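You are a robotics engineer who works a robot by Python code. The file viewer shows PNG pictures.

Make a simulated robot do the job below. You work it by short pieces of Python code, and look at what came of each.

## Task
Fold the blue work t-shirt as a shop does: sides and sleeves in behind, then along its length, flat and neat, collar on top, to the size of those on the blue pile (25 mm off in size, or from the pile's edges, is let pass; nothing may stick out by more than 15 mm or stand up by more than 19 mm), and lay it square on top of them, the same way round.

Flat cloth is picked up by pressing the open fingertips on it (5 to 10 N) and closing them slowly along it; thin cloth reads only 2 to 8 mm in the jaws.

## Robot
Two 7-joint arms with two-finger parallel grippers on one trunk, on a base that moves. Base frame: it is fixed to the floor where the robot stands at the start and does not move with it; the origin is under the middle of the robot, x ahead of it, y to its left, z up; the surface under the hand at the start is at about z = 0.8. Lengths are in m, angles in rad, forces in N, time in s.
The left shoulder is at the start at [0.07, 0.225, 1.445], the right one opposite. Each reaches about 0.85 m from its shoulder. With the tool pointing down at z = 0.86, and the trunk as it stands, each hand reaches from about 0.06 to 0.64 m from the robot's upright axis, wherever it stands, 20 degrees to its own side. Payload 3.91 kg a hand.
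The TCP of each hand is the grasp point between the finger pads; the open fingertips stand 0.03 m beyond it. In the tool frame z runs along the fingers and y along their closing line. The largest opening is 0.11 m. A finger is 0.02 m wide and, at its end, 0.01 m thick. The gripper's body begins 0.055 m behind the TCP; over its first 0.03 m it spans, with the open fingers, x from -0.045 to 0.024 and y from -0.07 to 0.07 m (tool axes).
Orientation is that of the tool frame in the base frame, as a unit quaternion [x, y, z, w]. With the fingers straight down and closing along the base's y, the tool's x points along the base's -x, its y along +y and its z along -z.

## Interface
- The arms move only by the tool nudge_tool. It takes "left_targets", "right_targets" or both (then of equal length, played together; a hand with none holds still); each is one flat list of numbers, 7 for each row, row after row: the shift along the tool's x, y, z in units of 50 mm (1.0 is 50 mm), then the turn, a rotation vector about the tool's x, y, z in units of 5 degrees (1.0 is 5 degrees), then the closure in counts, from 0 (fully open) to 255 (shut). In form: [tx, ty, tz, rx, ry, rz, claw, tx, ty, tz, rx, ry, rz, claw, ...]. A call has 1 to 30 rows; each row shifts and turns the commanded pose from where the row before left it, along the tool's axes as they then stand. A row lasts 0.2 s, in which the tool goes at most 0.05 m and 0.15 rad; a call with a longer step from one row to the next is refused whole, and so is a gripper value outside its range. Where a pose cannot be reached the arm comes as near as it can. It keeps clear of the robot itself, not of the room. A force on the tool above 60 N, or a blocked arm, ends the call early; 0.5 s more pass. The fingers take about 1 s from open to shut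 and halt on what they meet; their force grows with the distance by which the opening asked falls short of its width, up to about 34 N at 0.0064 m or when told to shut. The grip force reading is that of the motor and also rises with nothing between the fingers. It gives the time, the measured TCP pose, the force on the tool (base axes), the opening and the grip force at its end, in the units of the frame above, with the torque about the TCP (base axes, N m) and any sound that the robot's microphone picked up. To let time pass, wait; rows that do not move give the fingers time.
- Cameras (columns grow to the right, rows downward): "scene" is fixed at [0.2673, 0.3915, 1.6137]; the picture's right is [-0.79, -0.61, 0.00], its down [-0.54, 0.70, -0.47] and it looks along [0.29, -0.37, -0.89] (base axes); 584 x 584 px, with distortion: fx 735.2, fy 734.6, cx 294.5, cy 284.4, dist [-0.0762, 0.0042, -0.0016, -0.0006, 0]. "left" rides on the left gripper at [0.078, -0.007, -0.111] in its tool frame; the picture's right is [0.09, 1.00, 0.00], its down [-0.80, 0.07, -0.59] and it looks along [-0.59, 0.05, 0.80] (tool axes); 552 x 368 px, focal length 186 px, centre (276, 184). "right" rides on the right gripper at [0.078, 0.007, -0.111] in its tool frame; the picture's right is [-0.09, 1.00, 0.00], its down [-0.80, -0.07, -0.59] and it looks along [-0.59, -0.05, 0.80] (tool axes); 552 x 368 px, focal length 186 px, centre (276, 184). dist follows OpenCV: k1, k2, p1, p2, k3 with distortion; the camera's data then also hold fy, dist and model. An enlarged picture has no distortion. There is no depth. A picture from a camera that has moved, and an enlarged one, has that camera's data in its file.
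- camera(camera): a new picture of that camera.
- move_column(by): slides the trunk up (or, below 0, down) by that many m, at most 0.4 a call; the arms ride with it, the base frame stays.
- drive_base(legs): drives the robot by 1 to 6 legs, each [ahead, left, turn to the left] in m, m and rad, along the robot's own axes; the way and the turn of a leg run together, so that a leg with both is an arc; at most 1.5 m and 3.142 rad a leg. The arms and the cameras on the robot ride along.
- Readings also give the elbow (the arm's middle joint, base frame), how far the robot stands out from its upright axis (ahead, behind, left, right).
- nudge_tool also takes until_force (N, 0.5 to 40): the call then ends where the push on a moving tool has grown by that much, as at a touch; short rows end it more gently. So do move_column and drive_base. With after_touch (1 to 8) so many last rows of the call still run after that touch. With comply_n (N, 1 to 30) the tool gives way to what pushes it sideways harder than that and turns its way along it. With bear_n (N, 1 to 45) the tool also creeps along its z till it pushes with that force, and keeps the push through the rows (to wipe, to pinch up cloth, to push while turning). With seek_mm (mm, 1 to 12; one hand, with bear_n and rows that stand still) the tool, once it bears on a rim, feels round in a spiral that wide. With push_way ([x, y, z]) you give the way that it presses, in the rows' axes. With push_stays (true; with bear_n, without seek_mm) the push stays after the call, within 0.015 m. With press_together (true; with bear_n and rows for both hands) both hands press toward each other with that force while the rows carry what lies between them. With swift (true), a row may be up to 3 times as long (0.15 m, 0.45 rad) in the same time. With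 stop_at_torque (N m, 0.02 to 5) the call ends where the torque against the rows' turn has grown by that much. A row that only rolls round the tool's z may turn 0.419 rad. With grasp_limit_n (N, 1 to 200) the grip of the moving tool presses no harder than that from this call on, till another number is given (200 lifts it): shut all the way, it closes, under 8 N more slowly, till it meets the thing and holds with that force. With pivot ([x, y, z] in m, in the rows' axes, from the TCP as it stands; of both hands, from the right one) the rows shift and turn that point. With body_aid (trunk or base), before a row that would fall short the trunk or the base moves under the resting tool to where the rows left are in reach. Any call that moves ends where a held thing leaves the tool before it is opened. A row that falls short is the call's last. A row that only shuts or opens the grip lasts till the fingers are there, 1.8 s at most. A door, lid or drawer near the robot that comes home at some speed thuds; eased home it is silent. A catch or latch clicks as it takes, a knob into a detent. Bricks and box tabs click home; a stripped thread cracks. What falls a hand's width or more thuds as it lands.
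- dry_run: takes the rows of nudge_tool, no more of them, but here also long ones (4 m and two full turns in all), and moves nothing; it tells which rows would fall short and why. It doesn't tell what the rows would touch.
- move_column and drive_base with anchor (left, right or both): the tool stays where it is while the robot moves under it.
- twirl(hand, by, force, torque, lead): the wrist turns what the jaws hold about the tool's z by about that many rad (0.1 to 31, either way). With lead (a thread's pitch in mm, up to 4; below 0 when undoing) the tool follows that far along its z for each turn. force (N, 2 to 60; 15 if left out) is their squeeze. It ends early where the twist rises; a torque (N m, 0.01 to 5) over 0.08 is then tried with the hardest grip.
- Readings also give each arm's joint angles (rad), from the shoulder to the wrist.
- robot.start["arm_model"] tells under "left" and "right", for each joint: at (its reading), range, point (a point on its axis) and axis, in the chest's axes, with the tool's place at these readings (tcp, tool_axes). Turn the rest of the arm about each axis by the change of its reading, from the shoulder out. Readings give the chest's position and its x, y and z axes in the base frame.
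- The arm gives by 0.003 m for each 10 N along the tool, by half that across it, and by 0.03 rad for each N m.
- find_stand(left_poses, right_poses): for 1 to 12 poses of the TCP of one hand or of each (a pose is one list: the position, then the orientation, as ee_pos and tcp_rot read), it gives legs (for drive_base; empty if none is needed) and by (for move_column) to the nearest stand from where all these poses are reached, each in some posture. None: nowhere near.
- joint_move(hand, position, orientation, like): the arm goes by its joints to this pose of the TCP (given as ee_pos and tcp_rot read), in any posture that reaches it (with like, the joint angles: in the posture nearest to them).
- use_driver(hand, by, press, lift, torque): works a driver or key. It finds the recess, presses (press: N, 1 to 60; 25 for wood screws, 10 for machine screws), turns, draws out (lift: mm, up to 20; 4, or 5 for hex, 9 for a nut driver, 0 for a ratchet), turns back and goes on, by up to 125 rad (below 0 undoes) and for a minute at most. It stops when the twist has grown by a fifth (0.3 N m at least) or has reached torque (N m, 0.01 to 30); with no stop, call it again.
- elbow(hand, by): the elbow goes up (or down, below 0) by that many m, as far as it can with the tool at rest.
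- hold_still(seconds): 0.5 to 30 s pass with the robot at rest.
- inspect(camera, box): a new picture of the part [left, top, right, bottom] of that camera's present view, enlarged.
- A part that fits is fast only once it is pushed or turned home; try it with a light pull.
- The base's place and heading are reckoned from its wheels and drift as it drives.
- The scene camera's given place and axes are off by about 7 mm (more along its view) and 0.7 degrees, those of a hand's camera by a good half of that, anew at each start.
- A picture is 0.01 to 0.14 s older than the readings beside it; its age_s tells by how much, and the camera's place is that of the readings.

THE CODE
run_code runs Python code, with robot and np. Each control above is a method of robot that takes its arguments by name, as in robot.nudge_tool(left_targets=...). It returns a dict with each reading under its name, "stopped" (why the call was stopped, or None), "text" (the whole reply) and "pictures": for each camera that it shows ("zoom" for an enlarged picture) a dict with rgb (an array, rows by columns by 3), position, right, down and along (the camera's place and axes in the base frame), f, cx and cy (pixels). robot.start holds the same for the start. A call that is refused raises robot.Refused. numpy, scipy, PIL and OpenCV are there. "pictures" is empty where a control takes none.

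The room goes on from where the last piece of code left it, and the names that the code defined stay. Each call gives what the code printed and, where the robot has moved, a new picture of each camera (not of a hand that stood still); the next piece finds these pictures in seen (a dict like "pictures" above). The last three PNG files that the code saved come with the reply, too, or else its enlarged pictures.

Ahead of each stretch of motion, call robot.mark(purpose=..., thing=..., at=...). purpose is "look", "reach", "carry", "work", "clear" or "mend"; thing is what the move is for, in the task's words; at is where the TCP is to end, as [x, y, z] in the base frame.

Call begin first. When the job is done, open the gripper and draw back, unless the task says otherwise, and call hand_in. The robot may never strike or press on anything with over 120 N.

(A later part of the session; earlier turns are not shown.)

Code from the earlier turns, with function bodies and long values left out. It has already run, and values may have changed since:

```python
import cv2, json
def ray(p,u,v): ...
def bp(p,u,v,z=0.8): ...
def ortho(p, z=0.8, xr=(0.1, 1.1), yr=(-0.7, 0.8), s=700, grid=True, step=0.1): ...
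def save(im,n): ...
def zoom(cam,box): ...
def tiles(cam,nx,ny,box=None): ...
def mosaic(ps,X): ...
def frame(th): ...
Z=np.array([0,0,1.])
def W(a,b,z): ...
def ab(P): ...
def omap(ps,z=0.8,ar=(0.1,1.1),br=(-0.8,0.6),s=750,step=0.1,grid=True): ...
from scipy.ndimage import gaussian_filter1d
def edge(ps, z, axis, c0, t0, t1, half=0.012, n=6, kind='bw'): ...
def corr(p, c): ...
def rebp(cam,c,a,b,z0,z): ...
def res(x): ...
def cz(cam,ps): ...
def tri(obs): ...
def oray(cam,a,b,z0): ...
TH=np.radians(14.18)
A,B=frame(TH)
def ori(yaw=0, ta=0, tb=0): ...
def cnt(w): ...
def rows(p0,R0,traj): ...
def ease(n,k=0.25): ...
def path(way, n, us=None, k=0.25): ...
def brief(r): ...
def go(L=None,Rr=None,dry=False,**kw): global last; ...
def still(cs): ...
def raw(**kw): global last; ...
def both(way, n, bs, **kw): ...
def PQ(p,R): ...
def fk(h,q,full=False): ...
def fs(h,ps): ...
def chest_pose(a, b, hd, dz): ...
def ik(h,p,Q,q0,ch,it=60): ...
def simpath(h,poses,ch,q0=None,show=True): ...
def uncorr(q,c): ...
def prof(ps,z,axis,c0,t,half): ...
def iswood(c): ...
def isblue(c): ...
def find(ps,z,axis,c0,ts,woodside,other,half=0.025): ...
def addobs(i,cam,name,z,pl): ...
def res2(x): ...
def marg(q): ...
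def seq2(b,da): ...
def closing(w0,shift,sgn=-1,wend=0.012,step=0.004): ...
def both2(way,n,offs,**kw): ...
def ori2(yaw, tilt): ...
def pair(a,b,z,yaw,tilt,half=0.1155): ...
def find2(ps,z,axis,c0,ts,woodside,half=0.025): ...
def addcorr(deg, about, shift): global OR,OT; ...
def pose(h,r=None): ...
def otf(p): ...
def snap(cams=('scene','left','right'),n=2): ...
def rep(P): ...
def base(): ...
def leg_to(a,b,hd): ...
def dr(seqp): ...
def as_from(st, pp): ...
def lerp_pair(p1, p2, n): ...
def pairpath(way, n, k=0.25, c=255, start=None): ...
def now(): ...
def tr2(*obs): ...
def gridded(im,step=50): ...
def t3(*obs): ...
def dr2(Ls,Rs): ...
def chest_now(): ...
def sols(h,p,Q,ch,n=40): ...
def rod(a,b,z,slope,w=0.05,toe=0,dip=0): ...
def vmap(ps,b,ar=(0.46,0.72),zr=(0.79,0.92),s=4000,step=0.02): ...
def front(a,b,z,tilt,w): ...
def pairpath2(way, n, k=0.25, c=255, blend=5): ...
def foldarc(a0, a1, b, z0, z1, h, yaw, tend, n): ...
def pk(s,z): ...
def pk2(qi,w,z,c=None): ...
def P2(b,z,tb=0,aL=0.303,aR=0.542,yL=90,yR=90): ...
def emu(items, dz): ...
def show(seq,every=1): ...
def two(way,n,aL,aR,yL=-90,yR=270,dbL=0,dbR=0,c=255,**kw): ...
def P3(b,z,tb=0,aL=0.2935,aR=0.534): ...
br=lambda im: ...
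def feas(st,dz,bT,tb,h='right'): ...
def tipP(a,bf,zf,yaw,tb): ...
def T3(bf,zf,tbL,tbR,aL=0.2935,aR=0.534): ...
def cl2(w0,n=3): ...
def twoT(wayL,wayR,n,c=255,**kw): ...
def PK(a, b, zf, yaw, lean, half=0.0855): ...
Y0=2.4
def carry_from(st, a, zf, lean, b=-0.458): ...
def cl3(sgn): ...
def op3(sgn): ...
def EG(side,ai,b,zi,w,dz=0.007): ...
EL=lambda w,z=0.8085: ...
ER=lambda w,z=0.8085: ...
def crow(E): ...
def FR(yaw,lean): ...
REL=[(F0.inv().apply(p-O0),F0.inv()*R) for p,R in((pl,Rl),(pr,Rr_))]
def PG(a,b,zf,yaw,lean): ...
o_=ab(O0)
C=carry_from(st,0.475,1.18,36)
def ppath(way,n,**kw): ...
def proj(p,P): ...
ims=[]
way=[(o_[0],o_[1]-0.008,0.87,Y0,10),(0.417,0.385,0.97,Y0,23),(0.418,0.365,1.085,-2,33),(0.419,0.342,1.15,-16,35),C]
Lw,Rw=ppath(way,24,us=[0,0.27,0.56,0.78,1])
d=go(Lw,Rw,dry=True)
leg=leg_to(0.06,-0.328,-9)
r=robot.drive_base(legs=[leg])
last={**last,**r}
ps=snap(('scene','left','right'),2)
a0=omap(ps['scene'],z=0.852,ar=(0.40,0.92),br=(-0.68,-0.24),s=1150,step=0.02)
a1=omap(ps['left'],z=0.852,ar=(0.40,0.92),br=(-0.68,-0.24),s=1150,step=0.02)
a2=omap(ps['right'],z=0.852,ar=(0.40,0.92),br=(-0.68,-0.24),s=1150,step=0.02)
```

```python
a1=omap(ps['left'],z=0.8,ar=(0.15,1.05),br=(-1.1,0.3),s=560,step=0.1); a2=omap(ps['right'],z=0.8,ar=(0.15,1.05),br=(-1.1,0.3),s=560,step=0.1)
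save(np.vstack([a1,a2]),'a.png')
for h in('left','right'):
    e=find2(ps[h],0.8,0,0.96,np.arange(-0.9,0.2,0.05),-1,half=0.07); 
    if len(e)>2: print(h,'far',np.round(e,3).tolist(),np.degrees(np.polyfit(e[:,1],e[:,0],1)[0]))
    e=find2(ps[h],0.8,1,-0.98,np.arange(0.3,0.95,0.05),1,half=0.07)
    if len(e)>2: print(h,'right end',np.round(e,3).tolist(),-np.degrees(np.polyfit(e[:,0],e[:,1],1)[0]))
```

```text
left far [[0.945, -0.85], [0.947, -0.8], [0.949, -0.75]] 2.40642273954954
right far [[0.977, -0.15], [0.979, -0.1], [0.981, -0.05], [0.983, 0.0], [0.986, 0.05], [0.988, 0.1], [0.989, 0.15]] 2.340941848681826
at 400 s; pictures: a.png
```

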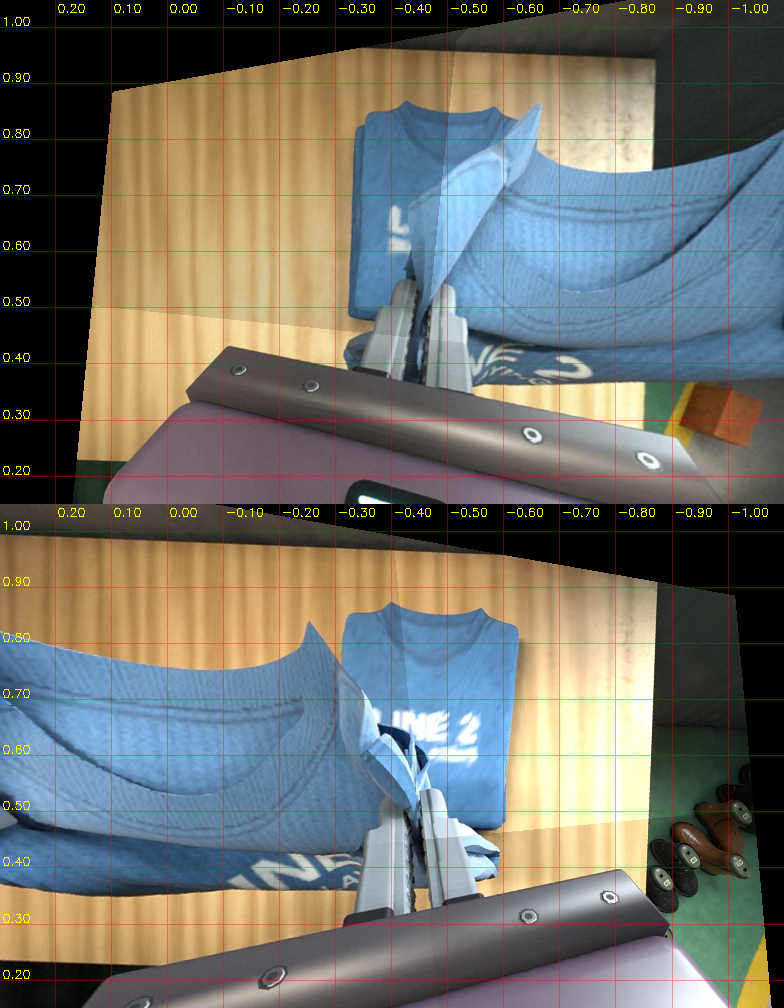

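```python
zl=otf(cz('left',[zoom('left',[205,20,335,110])])[0]); zr=otf(cz('right',[zoom('right',[230,20,370,115])])[0]); zs=cz('scene',[zoom('scene',[165,0,285,120])])[0]
save(np.hstack([gridded(zl['rgb']),gridded(zr['rgb'])]),'a.png'); save(gridded(zs['rgb']),'b.png')
```

```text
at 401 s; pictures: a.png, b.png
```

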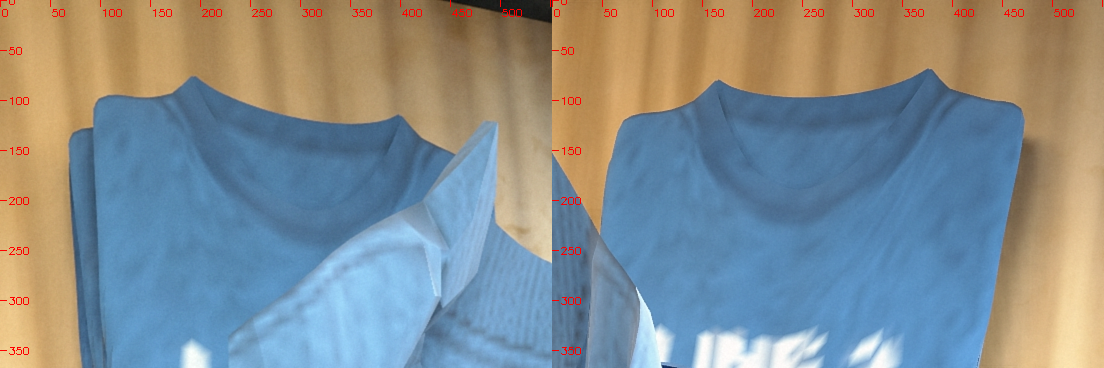

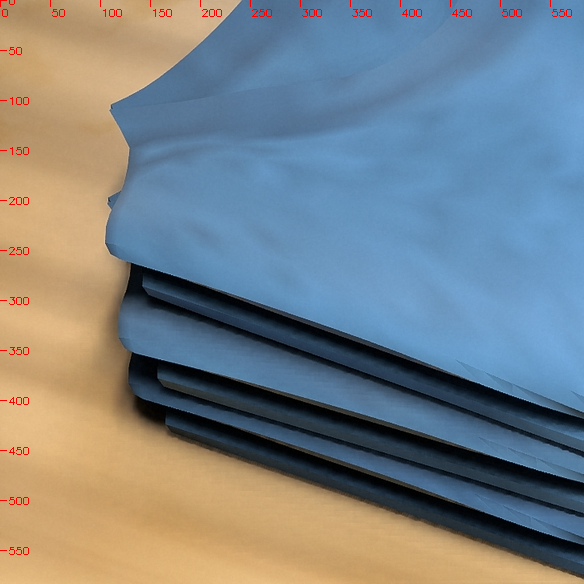

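```python
nL=t3((zl,193,76),(zr,167,80)); nR=t3((zl,399,115),(zr,378,69)); print(nL,nR)
for z in (0.85,0.855,0.86,0.865): print(z,np.round(ab(bp(zs,110,106,z)),4))
```

```text
([0.842, -0.417, 0.839], [0.0015, 0.0015]) ([0.832, -0.563, 0.839], [0.0013, 0.0013])
0.85 [ 0.8426 -0.3874  0.85  ]
0.855 [ 0.8395 -0.3828  0.855 ]
0.86 [ 0.8363 -0.3782  0.86  ]
0.865 [ 0.8332 -0.3736  0.865 ]
at 401 s; pictures: none, as the robot has not moved
```

```python
addcorr(2.37,(0.65,-0.46),(0.007,0.0))
def grain(psx,ar,brg):
    im=omap(psx,z=0.8,ar=ar,br=brg,s=1000,grid=False).astype(float); ok=(im.sum(2)>60)&(im[...,0]>im[...,2]+20)
    g=np.log(im[...,1]+1); pr=np.array([g[ok[:,j],j].mean() if ok[:,j].sum()>10 else np.nan for j in range(g.shape[1])])
    m=np.isnan(pr); pr[m]=np.interp(np.where(m)[0],np.where(~m)[0],pr[~m]); pr=gaussian_filter1d(pr,1.5)-gaussian_filter1d(pr,15); pr[m]=0
    return pr
ps=snap(('scene','left','right'),3)
for h,ar in (('left',(0.55,0.85)),('right',(0.84,0.93))):
    g0=grain(ps['scene'],ar,(-0.28,0.1)); g1=grain(ps[h],ar,(-0.28,0.1))
    sc=[(np.corrcoef(g0[50:-50],g1[50+k:len(g1)-50+k])[0,1],k) for k in range(-45,46)]
    print(h,sorted(sc)[-2:])
```

```text
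left [(np.float64(0.9913899016086015), 13), (np.float64(0.9981670109014826), 14)]
right [(np.float64(0.9880582484206133), 11), (np.float64(0.9895297572677203), 10)]
at 401 s; pictures: 1206_zoom.png, 1207_zoom.png, 1208_zoom.png
```

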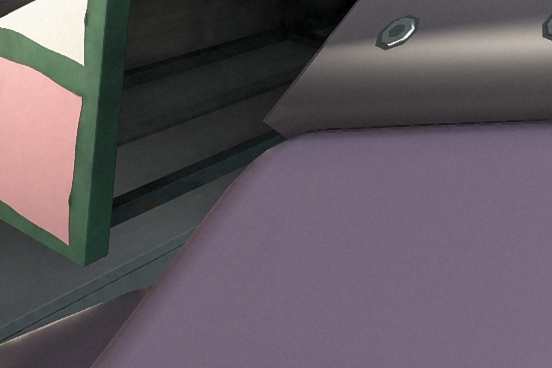

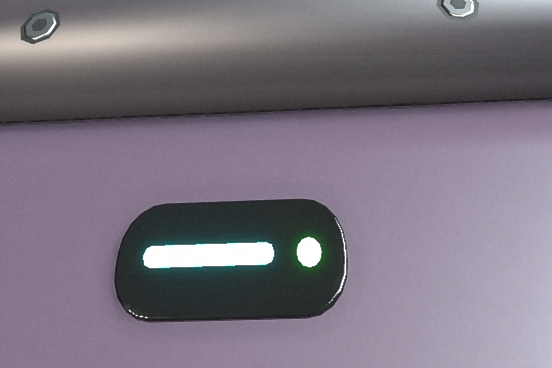

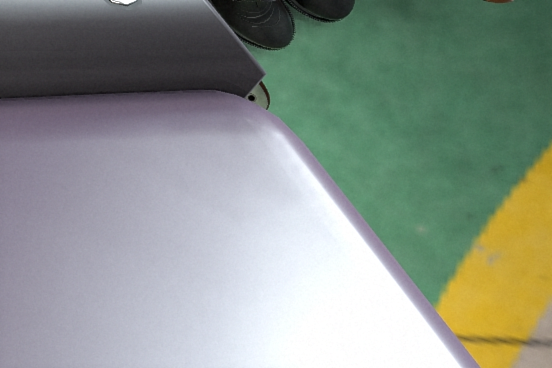

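```python
addcorr(0,(0.65,-0.46),(0.0,0.012)); brief(last); print(ab(base()[0]),np.degrees(base()[1]-TH))
ps=snap(('scene','left','right'),3)
ims=[omap(ps[h],z=0.845,ar=(0.40,0.88),br=(-0.66,-0.26),s=1300,step=0.04) for h in('scene','left','right')]
save(np.hstack(ims),'a.png')
zl=otf(cz('left',[zoom('left',[200,130,290,220])])[0]); zr=otf(cz('right',[zoom('right',[270,140,360,230])])[0]); zs=cz('scene',[zoom('scene',[360,0,520,160])])[0]
save(np.hstack([gridded(zl['rgb']),gridded(zr['rgb'])]),'b.png'); save(gridded(br(zs['rgb'])),'c.png')
```

```text
t=399.3 stopped=None
 left: ab=[ 0.4605 -0.3341  1.2027] z^=[ 0.58 -0.26 -0.77] x^=[0.8  0.04 0.6 ] F=[ 3.3 -0.7  2. ] w=0.0065 g=31.4 q=[2.419, 0.538, -1.897, 2.477, -1.122, -0.148, 0.447] elb=[ 0.37 -0.01  1.52]
 right: ab=[ 0.4672 -0.5634  1.2026] z^=[ 0.56  0.3  -0.77] x^=[0.81 0.03 0.59] F=[ 1.7  0.6 -0.9] w=0.0061 g=27.9 q=[1.871, 1.358, -1.501, 2.433, -1.152, -0.014, -0.677] elb=[ 0.12 -0.86  1.35]
[ 0.06544825 -0.33149958  0.        ] -6.904450300414168
at 401 s; pictures: a.png, b.png, c.png
```

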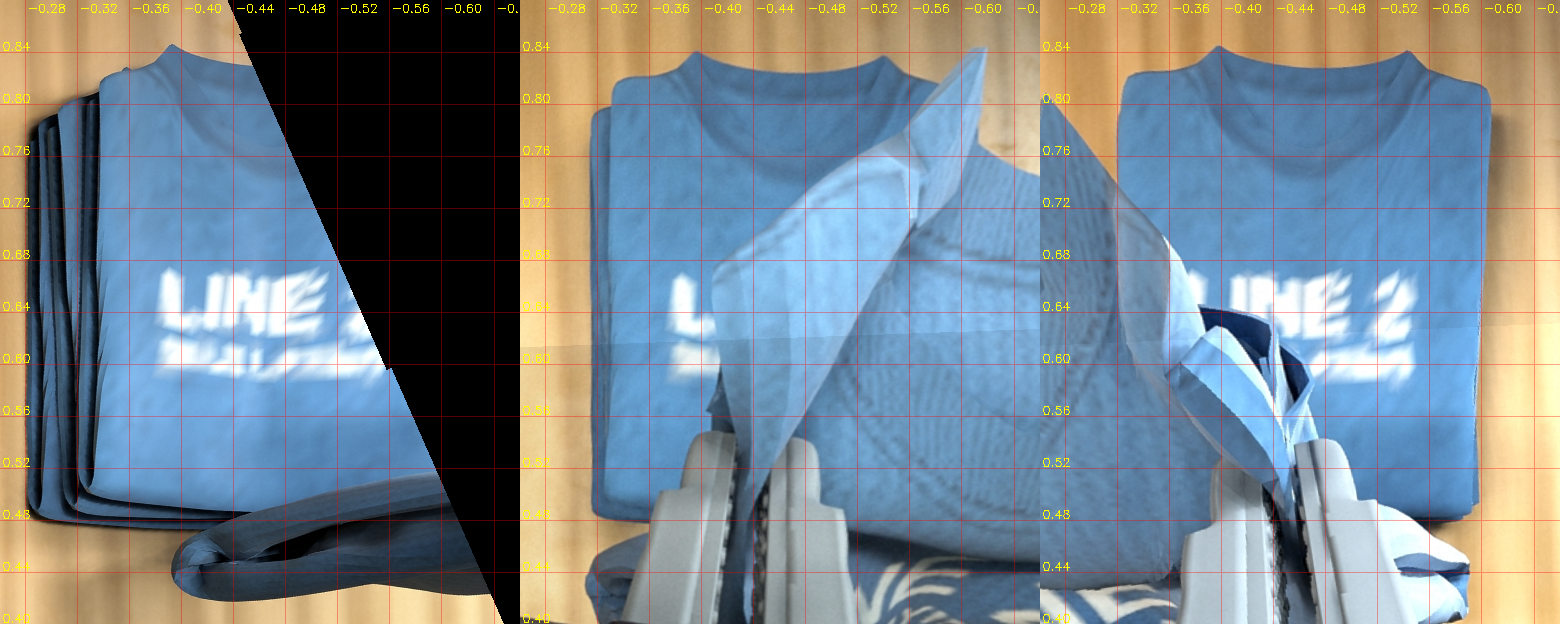

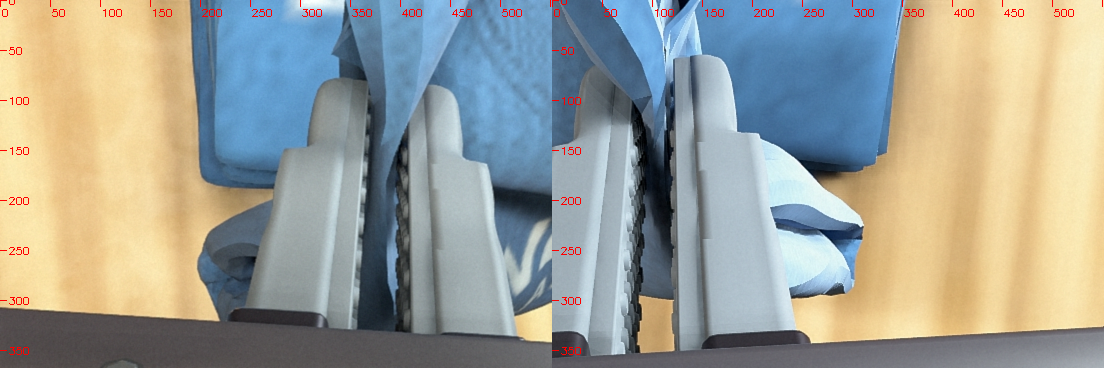

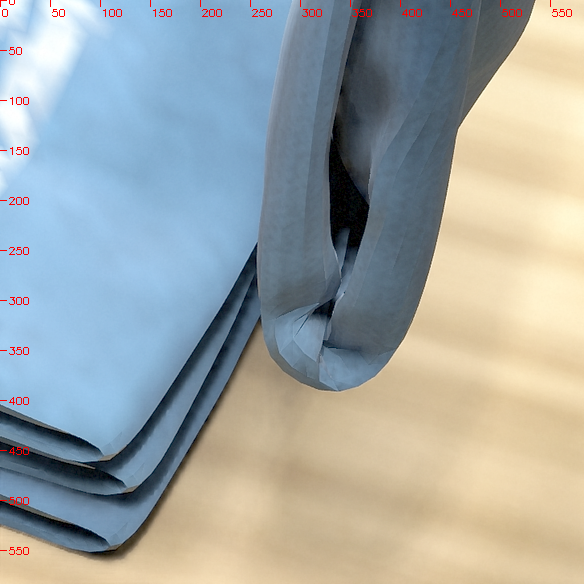

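```python
for z in (0.88,0.89,0.9,0.91,0.92): print(z,np.round(ab(bp(zs,320,350,z)),3),np.round(ab(bp(zl,198,262,z)),3))
def nowPG():
    (pl,Rl),(pr,Rr_)=pose('left'),pose('right'); F=Rl*REL[0][1].inv(); o=((pl-F.apply(REL[0][0]))+(pr-F.apply(REL[1][0])))/2
    ax=ab(F.apply(A)); up=F.apply(B)
    return (*ab(o),np.degrees(np.arctan2(ax[1],ax[0])),np.degrees(np.arcsin(up[2])))
N=nowPG(); print(np.round(N,3))
bT=-0.463; yT=-90.2
way=[N,(0.512,bT+0.003,1.152,-89.7,36),(0.536,bT,1.11,yT,36),(0.60,bT,1.035,yT,36)]
Lw,Rw=ppath(way,16,us=[0,0.25,0.52,1])
L2,R2=ppath([way[-1],(0.68,bT,0.95,yT,30),(0.735,bT,0.895,yT,18),(0.76,bT,0.866,yT,8)],8)
d=go(Lw+L2,Rw+R2,dry=True)
```

```text
0.88 [ 0.441 -0.378  0.88 ] [ 0.435 -0.31   0.88 ]
0.89 [ 0.44  -0.368  0.89 ] [ 0.436 -0.31   0.89 ]
0.9 [ 0.439 -0.359  0.9  ] [ 0.436 -0.309  0.9  ]
0.91 [ 0.438 -0.349  0.91 ] [ 0.437 -0.309  0.91 ]
0.92 [ 0.437 -0.34   0.92 ] [ 0.437 -0.309  0.92 ]
[  0.481  -0.448   1.18  -87.706  36.31 ]
right hand would fall short: row 23, 24 (row 23: joint 3 at its end (1 is at the shoulder); short by 0.006 m and 0.035 rad; the last pose is in reach with the trunk moved by -0.05 m; with body_aid the robot looks for a place from which the rows are in reach)
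at 401 s; pictures: scene
```

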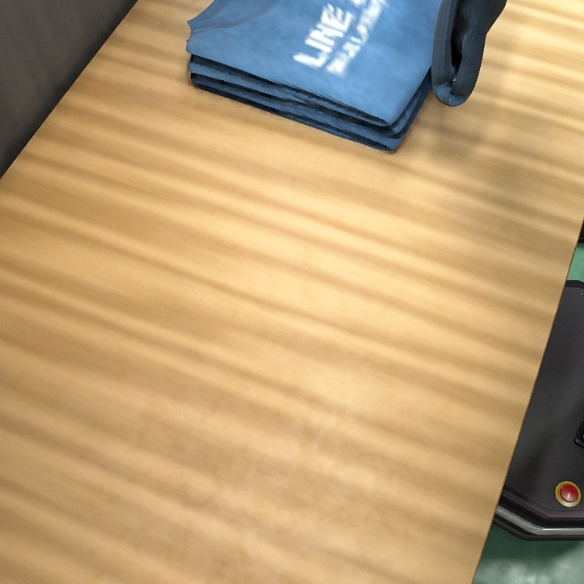

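```python
way=[(N[0],N[1],1.13,N[3],N[4]),(0.512,bT+0.002,1.122,-89.8,36),(0.535,bT,1.10,yT,36),(0.60,bT,1.03,yT,36)]
Lw,Rw=ppath(way,14,us=[0,0.27,0.5,1])
L2,R2=ppath([way[-1],(0.68,bT,0.948,yT,30),(0.735,bT,0.895,yT,18),(0.765,bT,0.860,yT,8)],8)
up=lambda T:[(p+Z*0.05,Q,c) for p,Q,c in T]
d=go(up(Lw+L2),up(Rw+R2),dry=True)
if 'every row' in d['text']:
    r=robot.move_column(by=-0.05); last={**last,**r}
    way[0]=nowPG(); print(np.round(way[0],3)); Lw,Rw=ppath(way,14,us=[0,0.27,0.5,1])
    r=go(Lw,Rw)
    save(br(zoom('scene',[300,0,500,200])['rgb']),'c.png')
```

```text
right hand would fall short: row 22 (row 22: joint 3 at its end (1 is at the shoulder); short by 0.007 m and 0.035 rad; the last pose is in reach with the trunk moved by -0.05 m; with body_aid the robot looks for a place from which the rows are in reach)
at 401 s; pictures: scene
```

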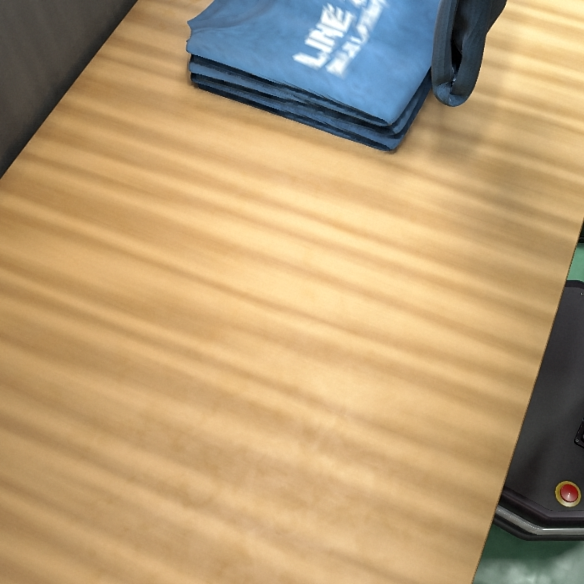

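```python
P_,h_=base(); a_,b_=ab(P_)[:2]
r=robot.drive_base(legs=[leg_to(a_+0.04,b_,np.degrees(h_-TH)-2.0)]); last={**last,**r}
r=robot.move_column(by=-0.05); last={**last,**r}; brief(last)
N=nowPG(); print(np.round(N,3))
ps=snap(('scene','left','right'),3)
ims=[omap(ps[h],z=0.845,ar=(0.40,0.88),br=(-0.66,-0.26),s=1300,step=0.04) for h in('scene','left','right')]
save(np.hstack(ims),'a.png')
save(br(zoom('scene',[330,0,510,180])['rgb']),'c.png')
```

```text
t=404.3 stopped=None
 left: ab=[ 0.5019 -0.3475  1.153 ] z^=[ 0.57 -0.28 -0.77] x^=[0.8  0.01 0.59] F=[ 1.6 -2.8  2.4] w=0.0065 g=31.3 q=[2.414, 0.541, -1.895, 2.475, -1.126, -0.152, 0.443] elb=[ 0.42 -0.03  1.47]
 right: ab=[ 0.5002 -0.5765  1.1525] z^=[ 0.57  0.28 -0.77] x^=[ 0.81 -0.    0.59] F=[ 2.2 -0.7 -1.6] w=0.0057 g=27.9 q=[1.868, 1.354, -1.501, 2.431, -1.15, -0.019, -0.677] elb=[ 0.15 -0.87  1.3 ]
[  0.518  -0.462   1.13  -89.691  36.17 ]
at 405 s; pictures: scene, right, left, a.png, c.png
```

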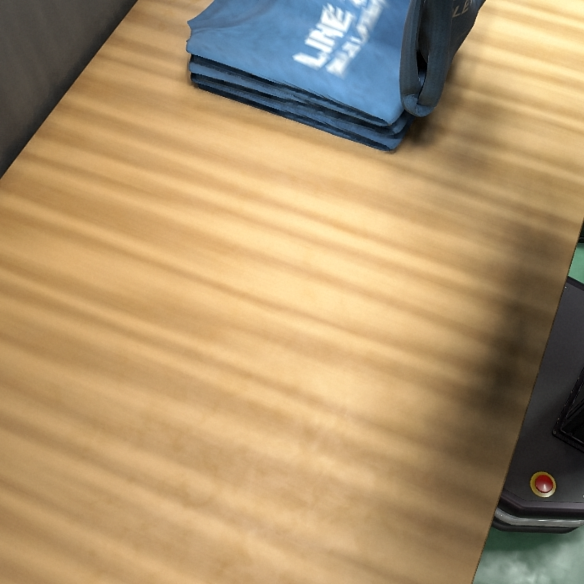

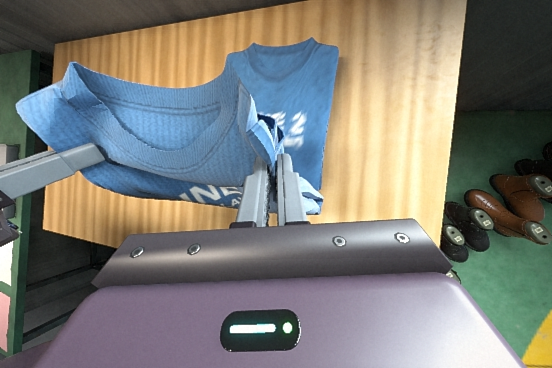

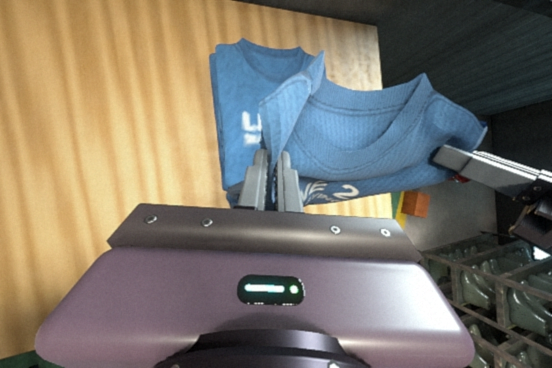

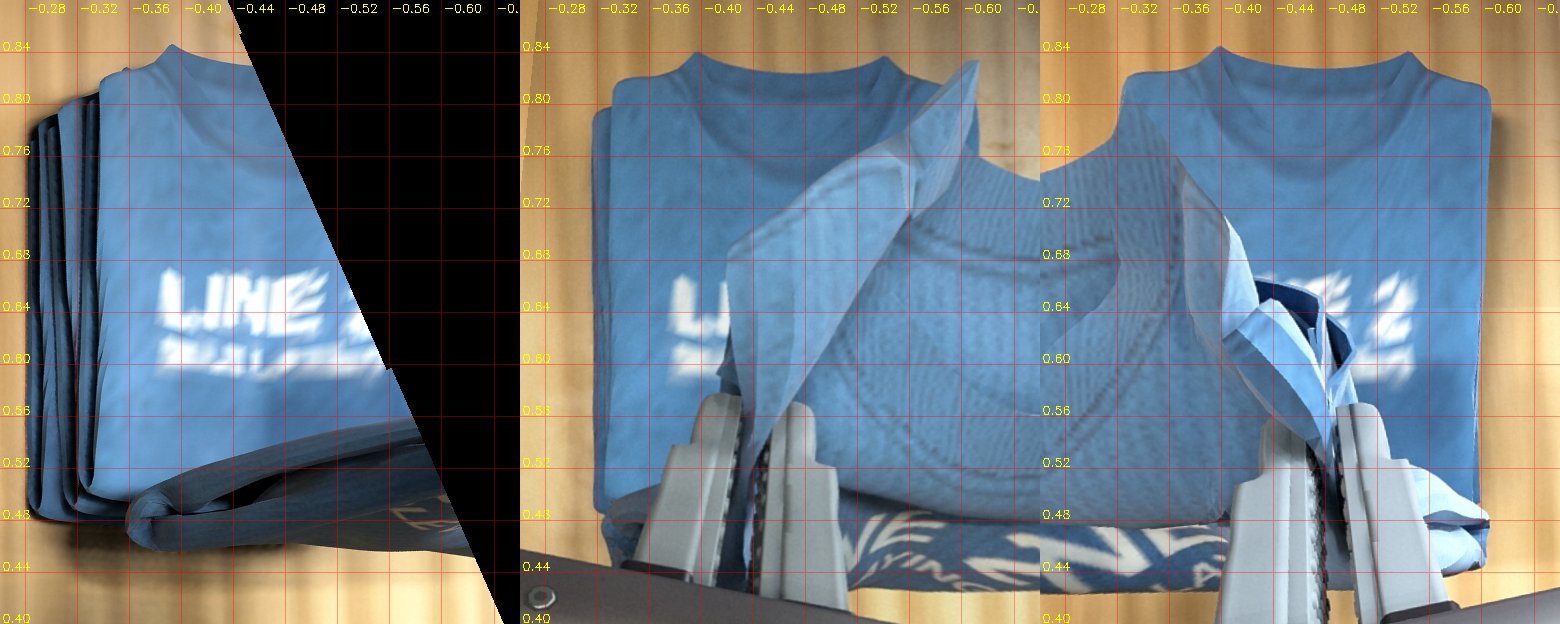

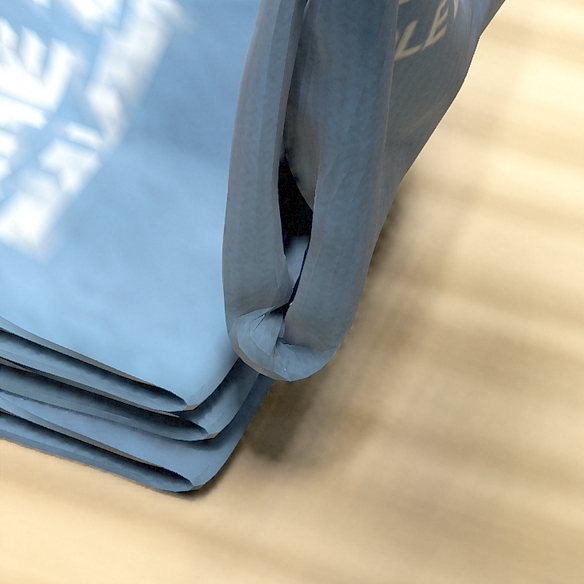

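```python
way=[N,(0.536,bT,1.10,yT,36),(0.59,bT,1.04,yT,36),(0.64,bT,0.988,yT,34)]
Lw,Rw=ppath(way,14,us=[0,0.2,0.62,1])
L2,R2=ppath([way[-1],(0.69,bT,0.938,yT,29),(0.735,bT,0.895,yT,18),(0.765,bT,0.860,yT,5)],8)
d=go(Lw+L2,Rw+R2,dry=True)
if 'every row' in d['text']:
    r=go(Lw,Rw)
    ps=snap(('scene','left','right'),3)
    ims=[omap(ps[h],z=0.86,ar=(0.40,0.88),br=(-0.66,-0.26),s=1300,step=0.04) for h in('scene','left','right')]
    save(np.hstack(ims),'a.png')
    save(br(zoom('scene',[280,0,480,200])['rgb']),'c.png')
```

```text
every row is in reach
t=409.3 stopped=None
 left: ab=[ 0.6247 -0.3492  1.011 ] z^=[ 0.54 -0.29 -0.79] x^=[ 0.83 -0.    0.56] F=[ 2.7 -0.9  3.9] w=0.0065 g=31.1 q=[1.965, 0.56, -2.182, 2.051, -0.754, -0.461, -0.141] elb=[ 0.49 -0.03  1.37]
 right: ab=[ 0.6234 -0.5754  1.0107] z^=[ 0.54  0.28 -0.79] x^=[ 0.82 -0.    0.57] F=[ 2.  -0.4 -0.5] w=0.0057 g=27.7 q=[1.546, 1.03, -1.723, 1.936, -0.763, -0.225, -1.016] elb=[ 0.24 -0.84  1.27]
at 409 s; pictures: scene, right, left, a.png, c.png
```

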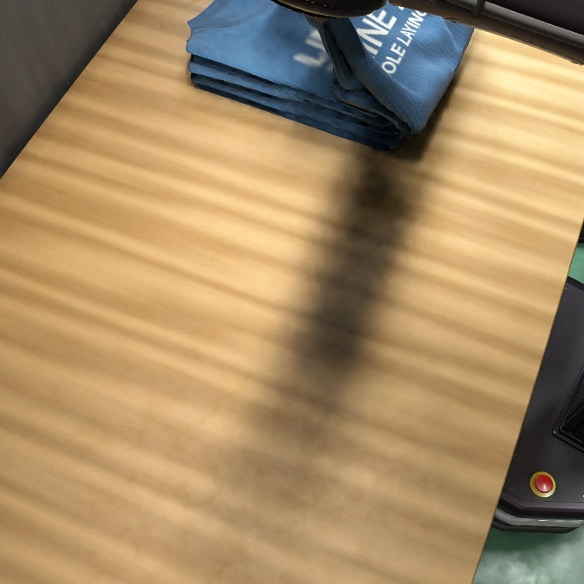

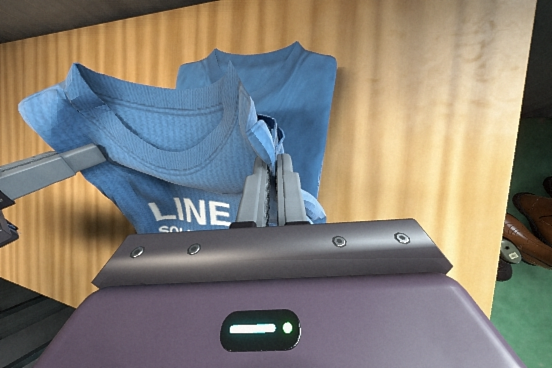

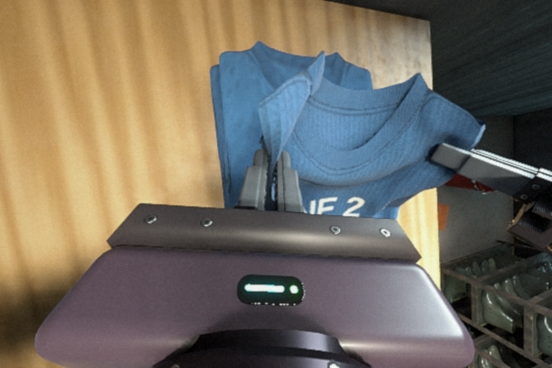

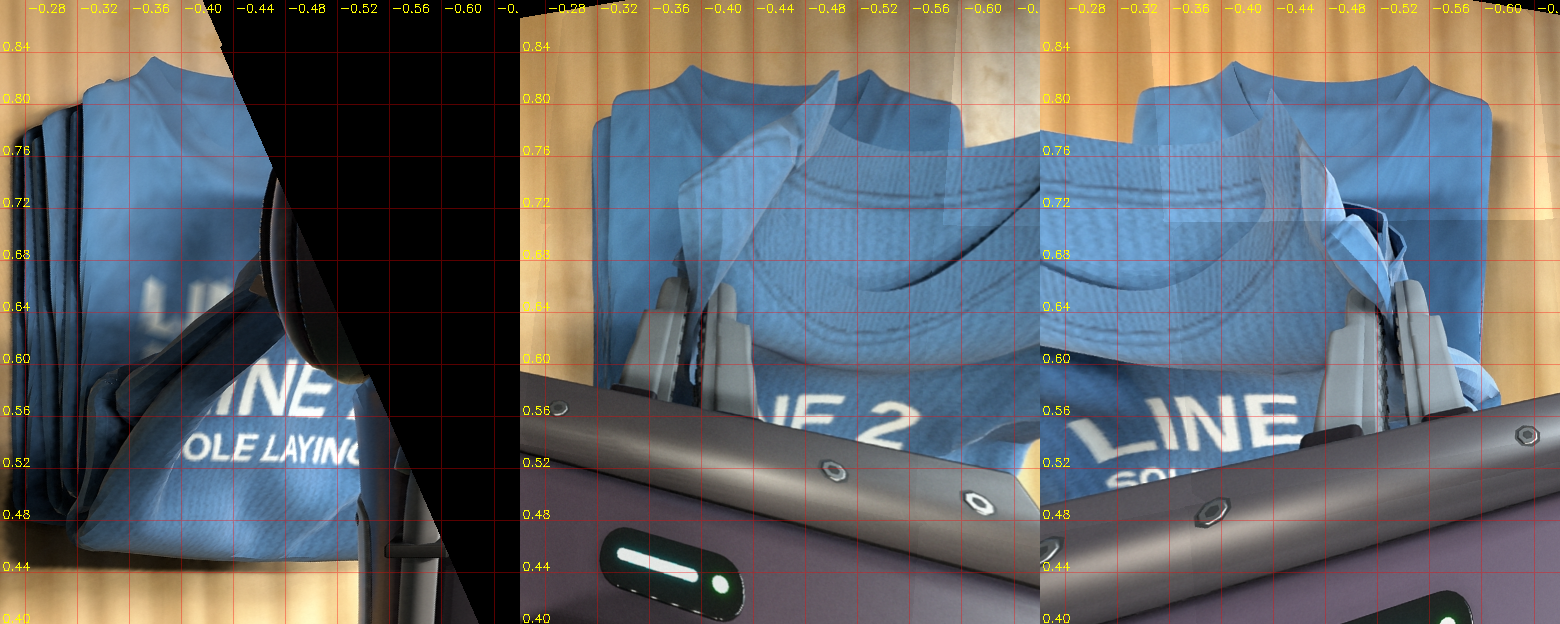

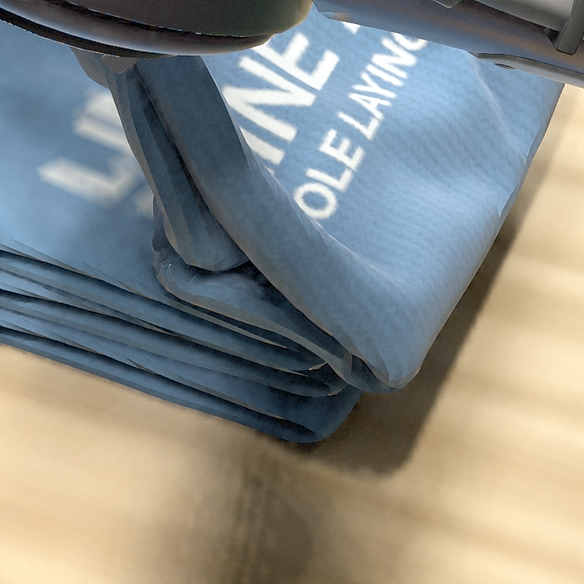

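```python
N=nowPG()
way=[N,(0.685,bT,0.982,yT,30),(0.725,bT,0.95,yT,24),(0.748,bT,0.912,yT,15)]
Lw,Rw=ppath(way,12)
d=go(Lw,Rw,dry=True)
if 'every row' in d['text']:
    r=go(Lw,Rw)
    ps=snap(('scene','left','right'),3)
    ims=[omap(ps[h],z=0.86,ar=(0.40,0.88),br=(-0.66,-0.26),s=1300,step=0.04) for h in('scene','left','right')]
    save(np.hstack(ims),'a.png')
    save(br(zoom('scene',[200,0,480,200])['rgb']),'c.png')
```

```text
every row is in reach
t=412.2 stopped=None
 left: ab=[ 0.7414 -0.3495  0.9401] z^=[ 0.25 -0.28 -0.93] x^=[0.97 0.   0.26] F=[ 0.9 -0.5  1.9] w=0.0065 g=31.3 q=[1.744, 0.372, -2.19, 1.328, -0.684, 0.154, -0.391] elb=[ 0.51 -0.09  1.31]
 right: ab=[ 0.7394 -0.5768  0.9393] z^=[ 0.26  0.27 -0.93] x^=[ 0.96 -0.01  0.26] F=[ 1.6  0.2 -1. ] w=0.0057 g=27.6 q=[1.501, 0.44, -1.773, 0.991, -0.977, 0.215, -1.136] elb=[ 0.38 -0.73  1.25]
at 412 s; pictures: scene, right, left, a.png, c.png
```

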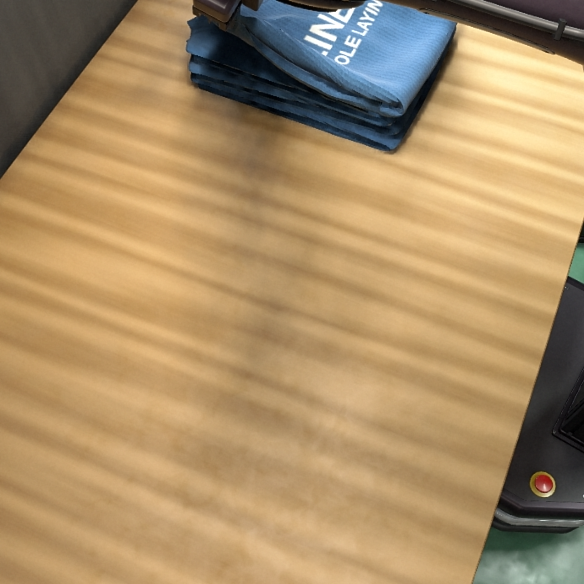

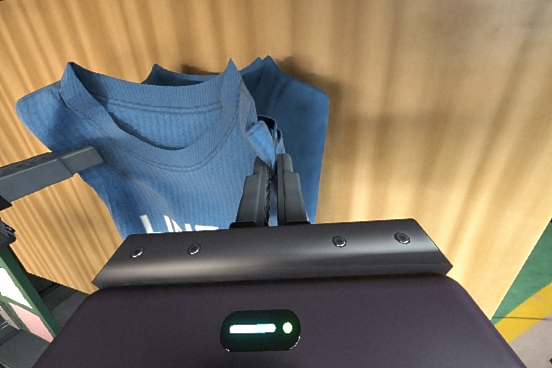

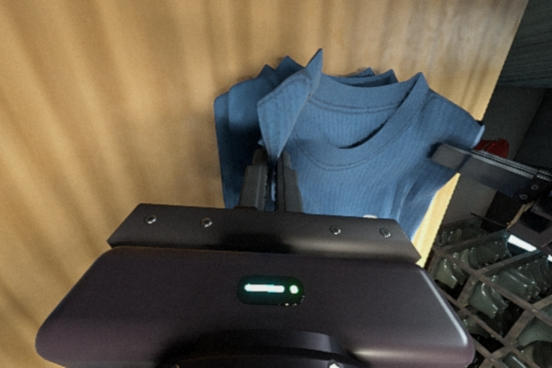

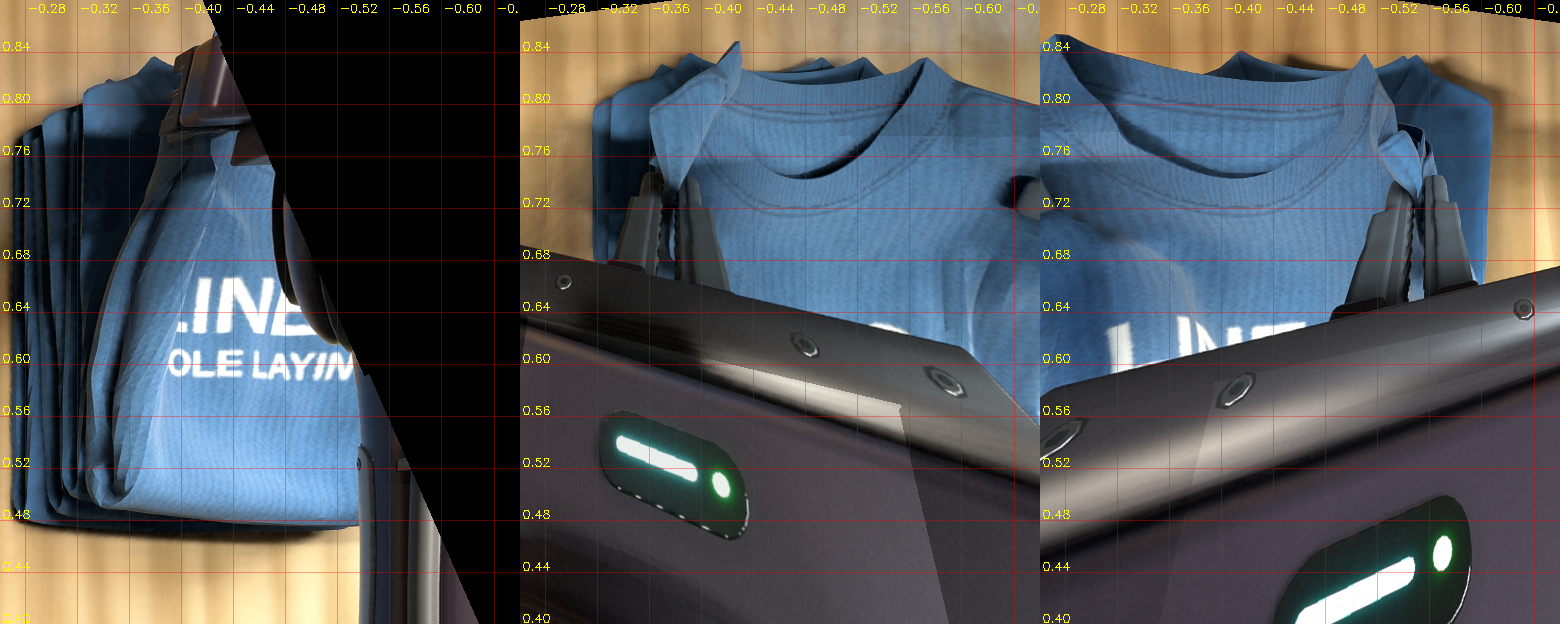

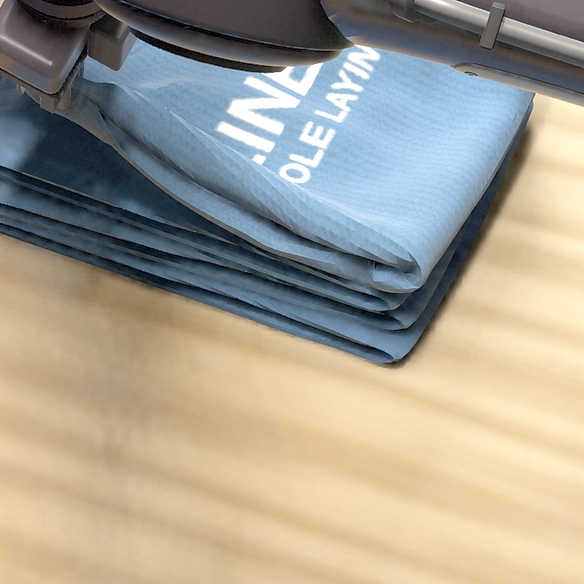

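```python
N=nowPG()
way=[N,(0.757,bT,0.888,yT,7),(0.762,bT,0.868,yT,1)]
Lw,Rw=ppath(way,8)
d=go(Lw,Rw,dry=True)
if 'every row' in d['text']:
    r=go(Lw,Rw)
    print(np.round(nowPG(),4))
    zl=otf(cz('left',[zoom('left',[190,20,400,200])])[0]); zr=otf(cz('right',[zoom('right',[160,20,370,200])])[0])
    save(np.hstack([gridded(br(zl['rgb'])),gridded(br(zr['rgb']))]),'b.png')
    save(br(zoom('scene',[170,0,470,200])['rgb']),'c.png')
```

```text
every row is in reach
t=417.1 stopped=None
 left: ab=[ 0.7637 -0.3498  0.8991] z^=[ 0.02 -0.29 -0.96] x^=[ 1.   -0.    0.02] F=[ 2.9 -0.   6.1] w=0.0065 g=31.5 q=[1.566, 0.154, -2.201, 0.796, -0.796, 0.565, -0.532] elb=[ 0.51 -0.16  1.26]
 right: ab=[ 0.7631 -0.5766  0.9002] z^=[ 0.02  0.27 -0.96] x^=[ 1.   -0.    0.02] F=[ 2.1 -2.1  6.4] w=0.0061 g=28.6 q=[1.18, -0.01, 0.157, 0.161, -0.574, -1.333, -2.793] elb=[ 0.4  -0.62  1.18]
[  0.764   -0.4634   0.8709 -90.346    0.9842]
at 417 s; pictures: scene, right, left, b.png, c.png
```

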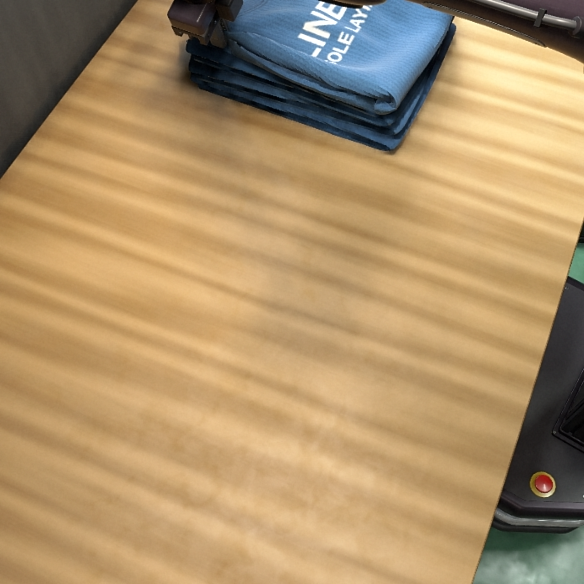

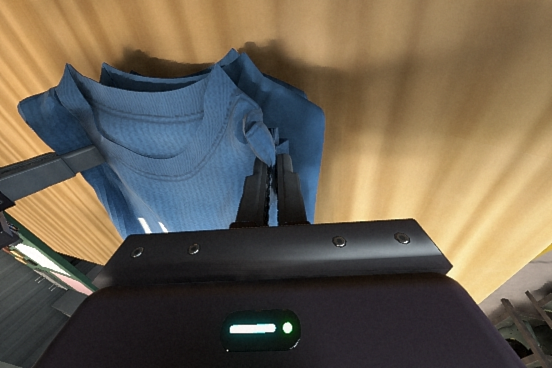

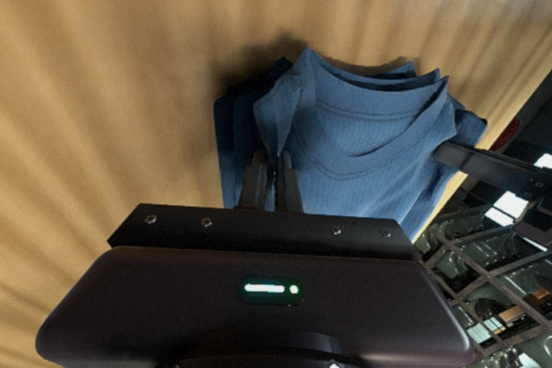

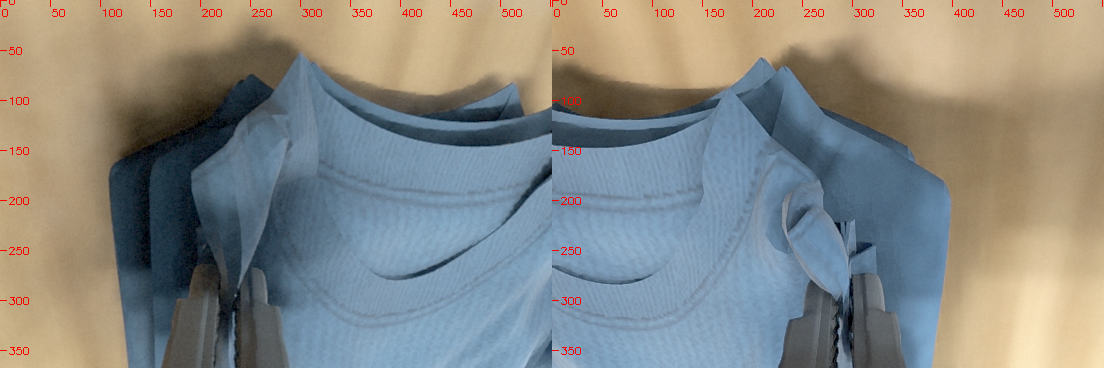

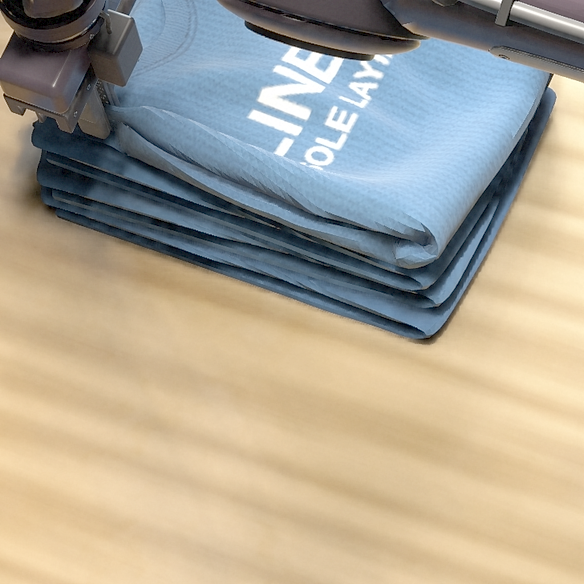

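```python
def orow(E):
    tr=[E(0.015,0.8092)]+[E(w,0.8097) for w in (0.020,0.025,0.030,0.035,0.040,0.046,0.052,0.058)]
    return rows(*E(0.015)[:2],tr)+still([cnt(0.058)]*2)
upr=[0,0,-0.4,0,0,0,cnt(0.058)]*3
print(robot.dry_run(left_targets=orow(EL)+upr,right_targets=orow(ER)+upr)['text'])
```

```text
every row is in reach
at 417 s; pictures: scene
```

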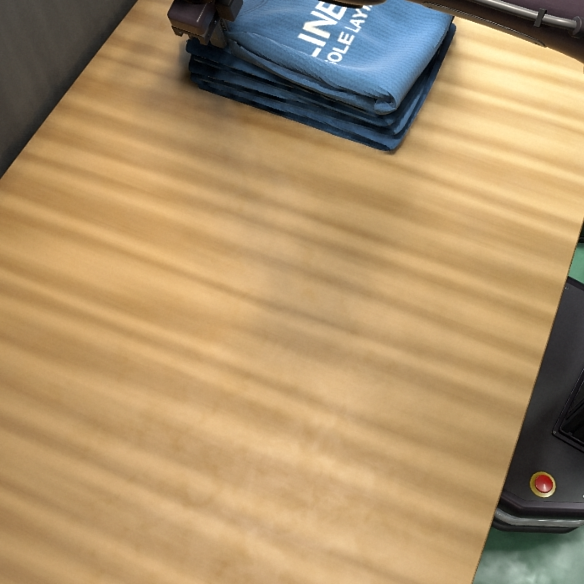

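```python
robot.mark(purpose="clear",thing="folded blue work t-shirt on the pile",at=rep(W(0.76,-0.585,0.96)))
r=raw(left_targets=orow(EL),right_targets=orow(ER),grasp_limit_n=200)
zl=otf(cz('left',[zoom('left',[170,20,400,220])])[0]); zr=otf(cz('right',[zoom('right',[140,20,370,220])])[0])
save(np.hstack([gridded(br(zl['rgb'])),gridded(br(zr['rgb']))]),'b.png')
save(br(zoom('scene',[170,0,470,200])['rgb']),'c.png')
```

```text
t=426.7 stopped=None
 left: ab=[ 0.7631 -0.334   0.8984] z^=[ 0.02 -0.11 -0.99] x^=[ 1.   -0.01  0.03] F=[2.3 0.2 1.4] w=0.0581 g=0.1 q=[1.574, 0.054, -2.253, 0.71, -0.963, 0.538, -0.578] elb=[ 0.51 -0.19  1.26]
 right: ab=[ 0.763  -0.592   0.8978] z^=[ 0.01  0.1  -0.99] x^=[1.   0.   0.01] F=[ 0.9 -0.2  0. ] w=0.0581 g=0.2 q=[1.098, -0.024, 0.007, 0.339, -0.569, -1.408, -2.723] elb=[ 0.4  -0.61  1.16]
at 427 s; pictures: scene, right, left, b.png, c.png
```

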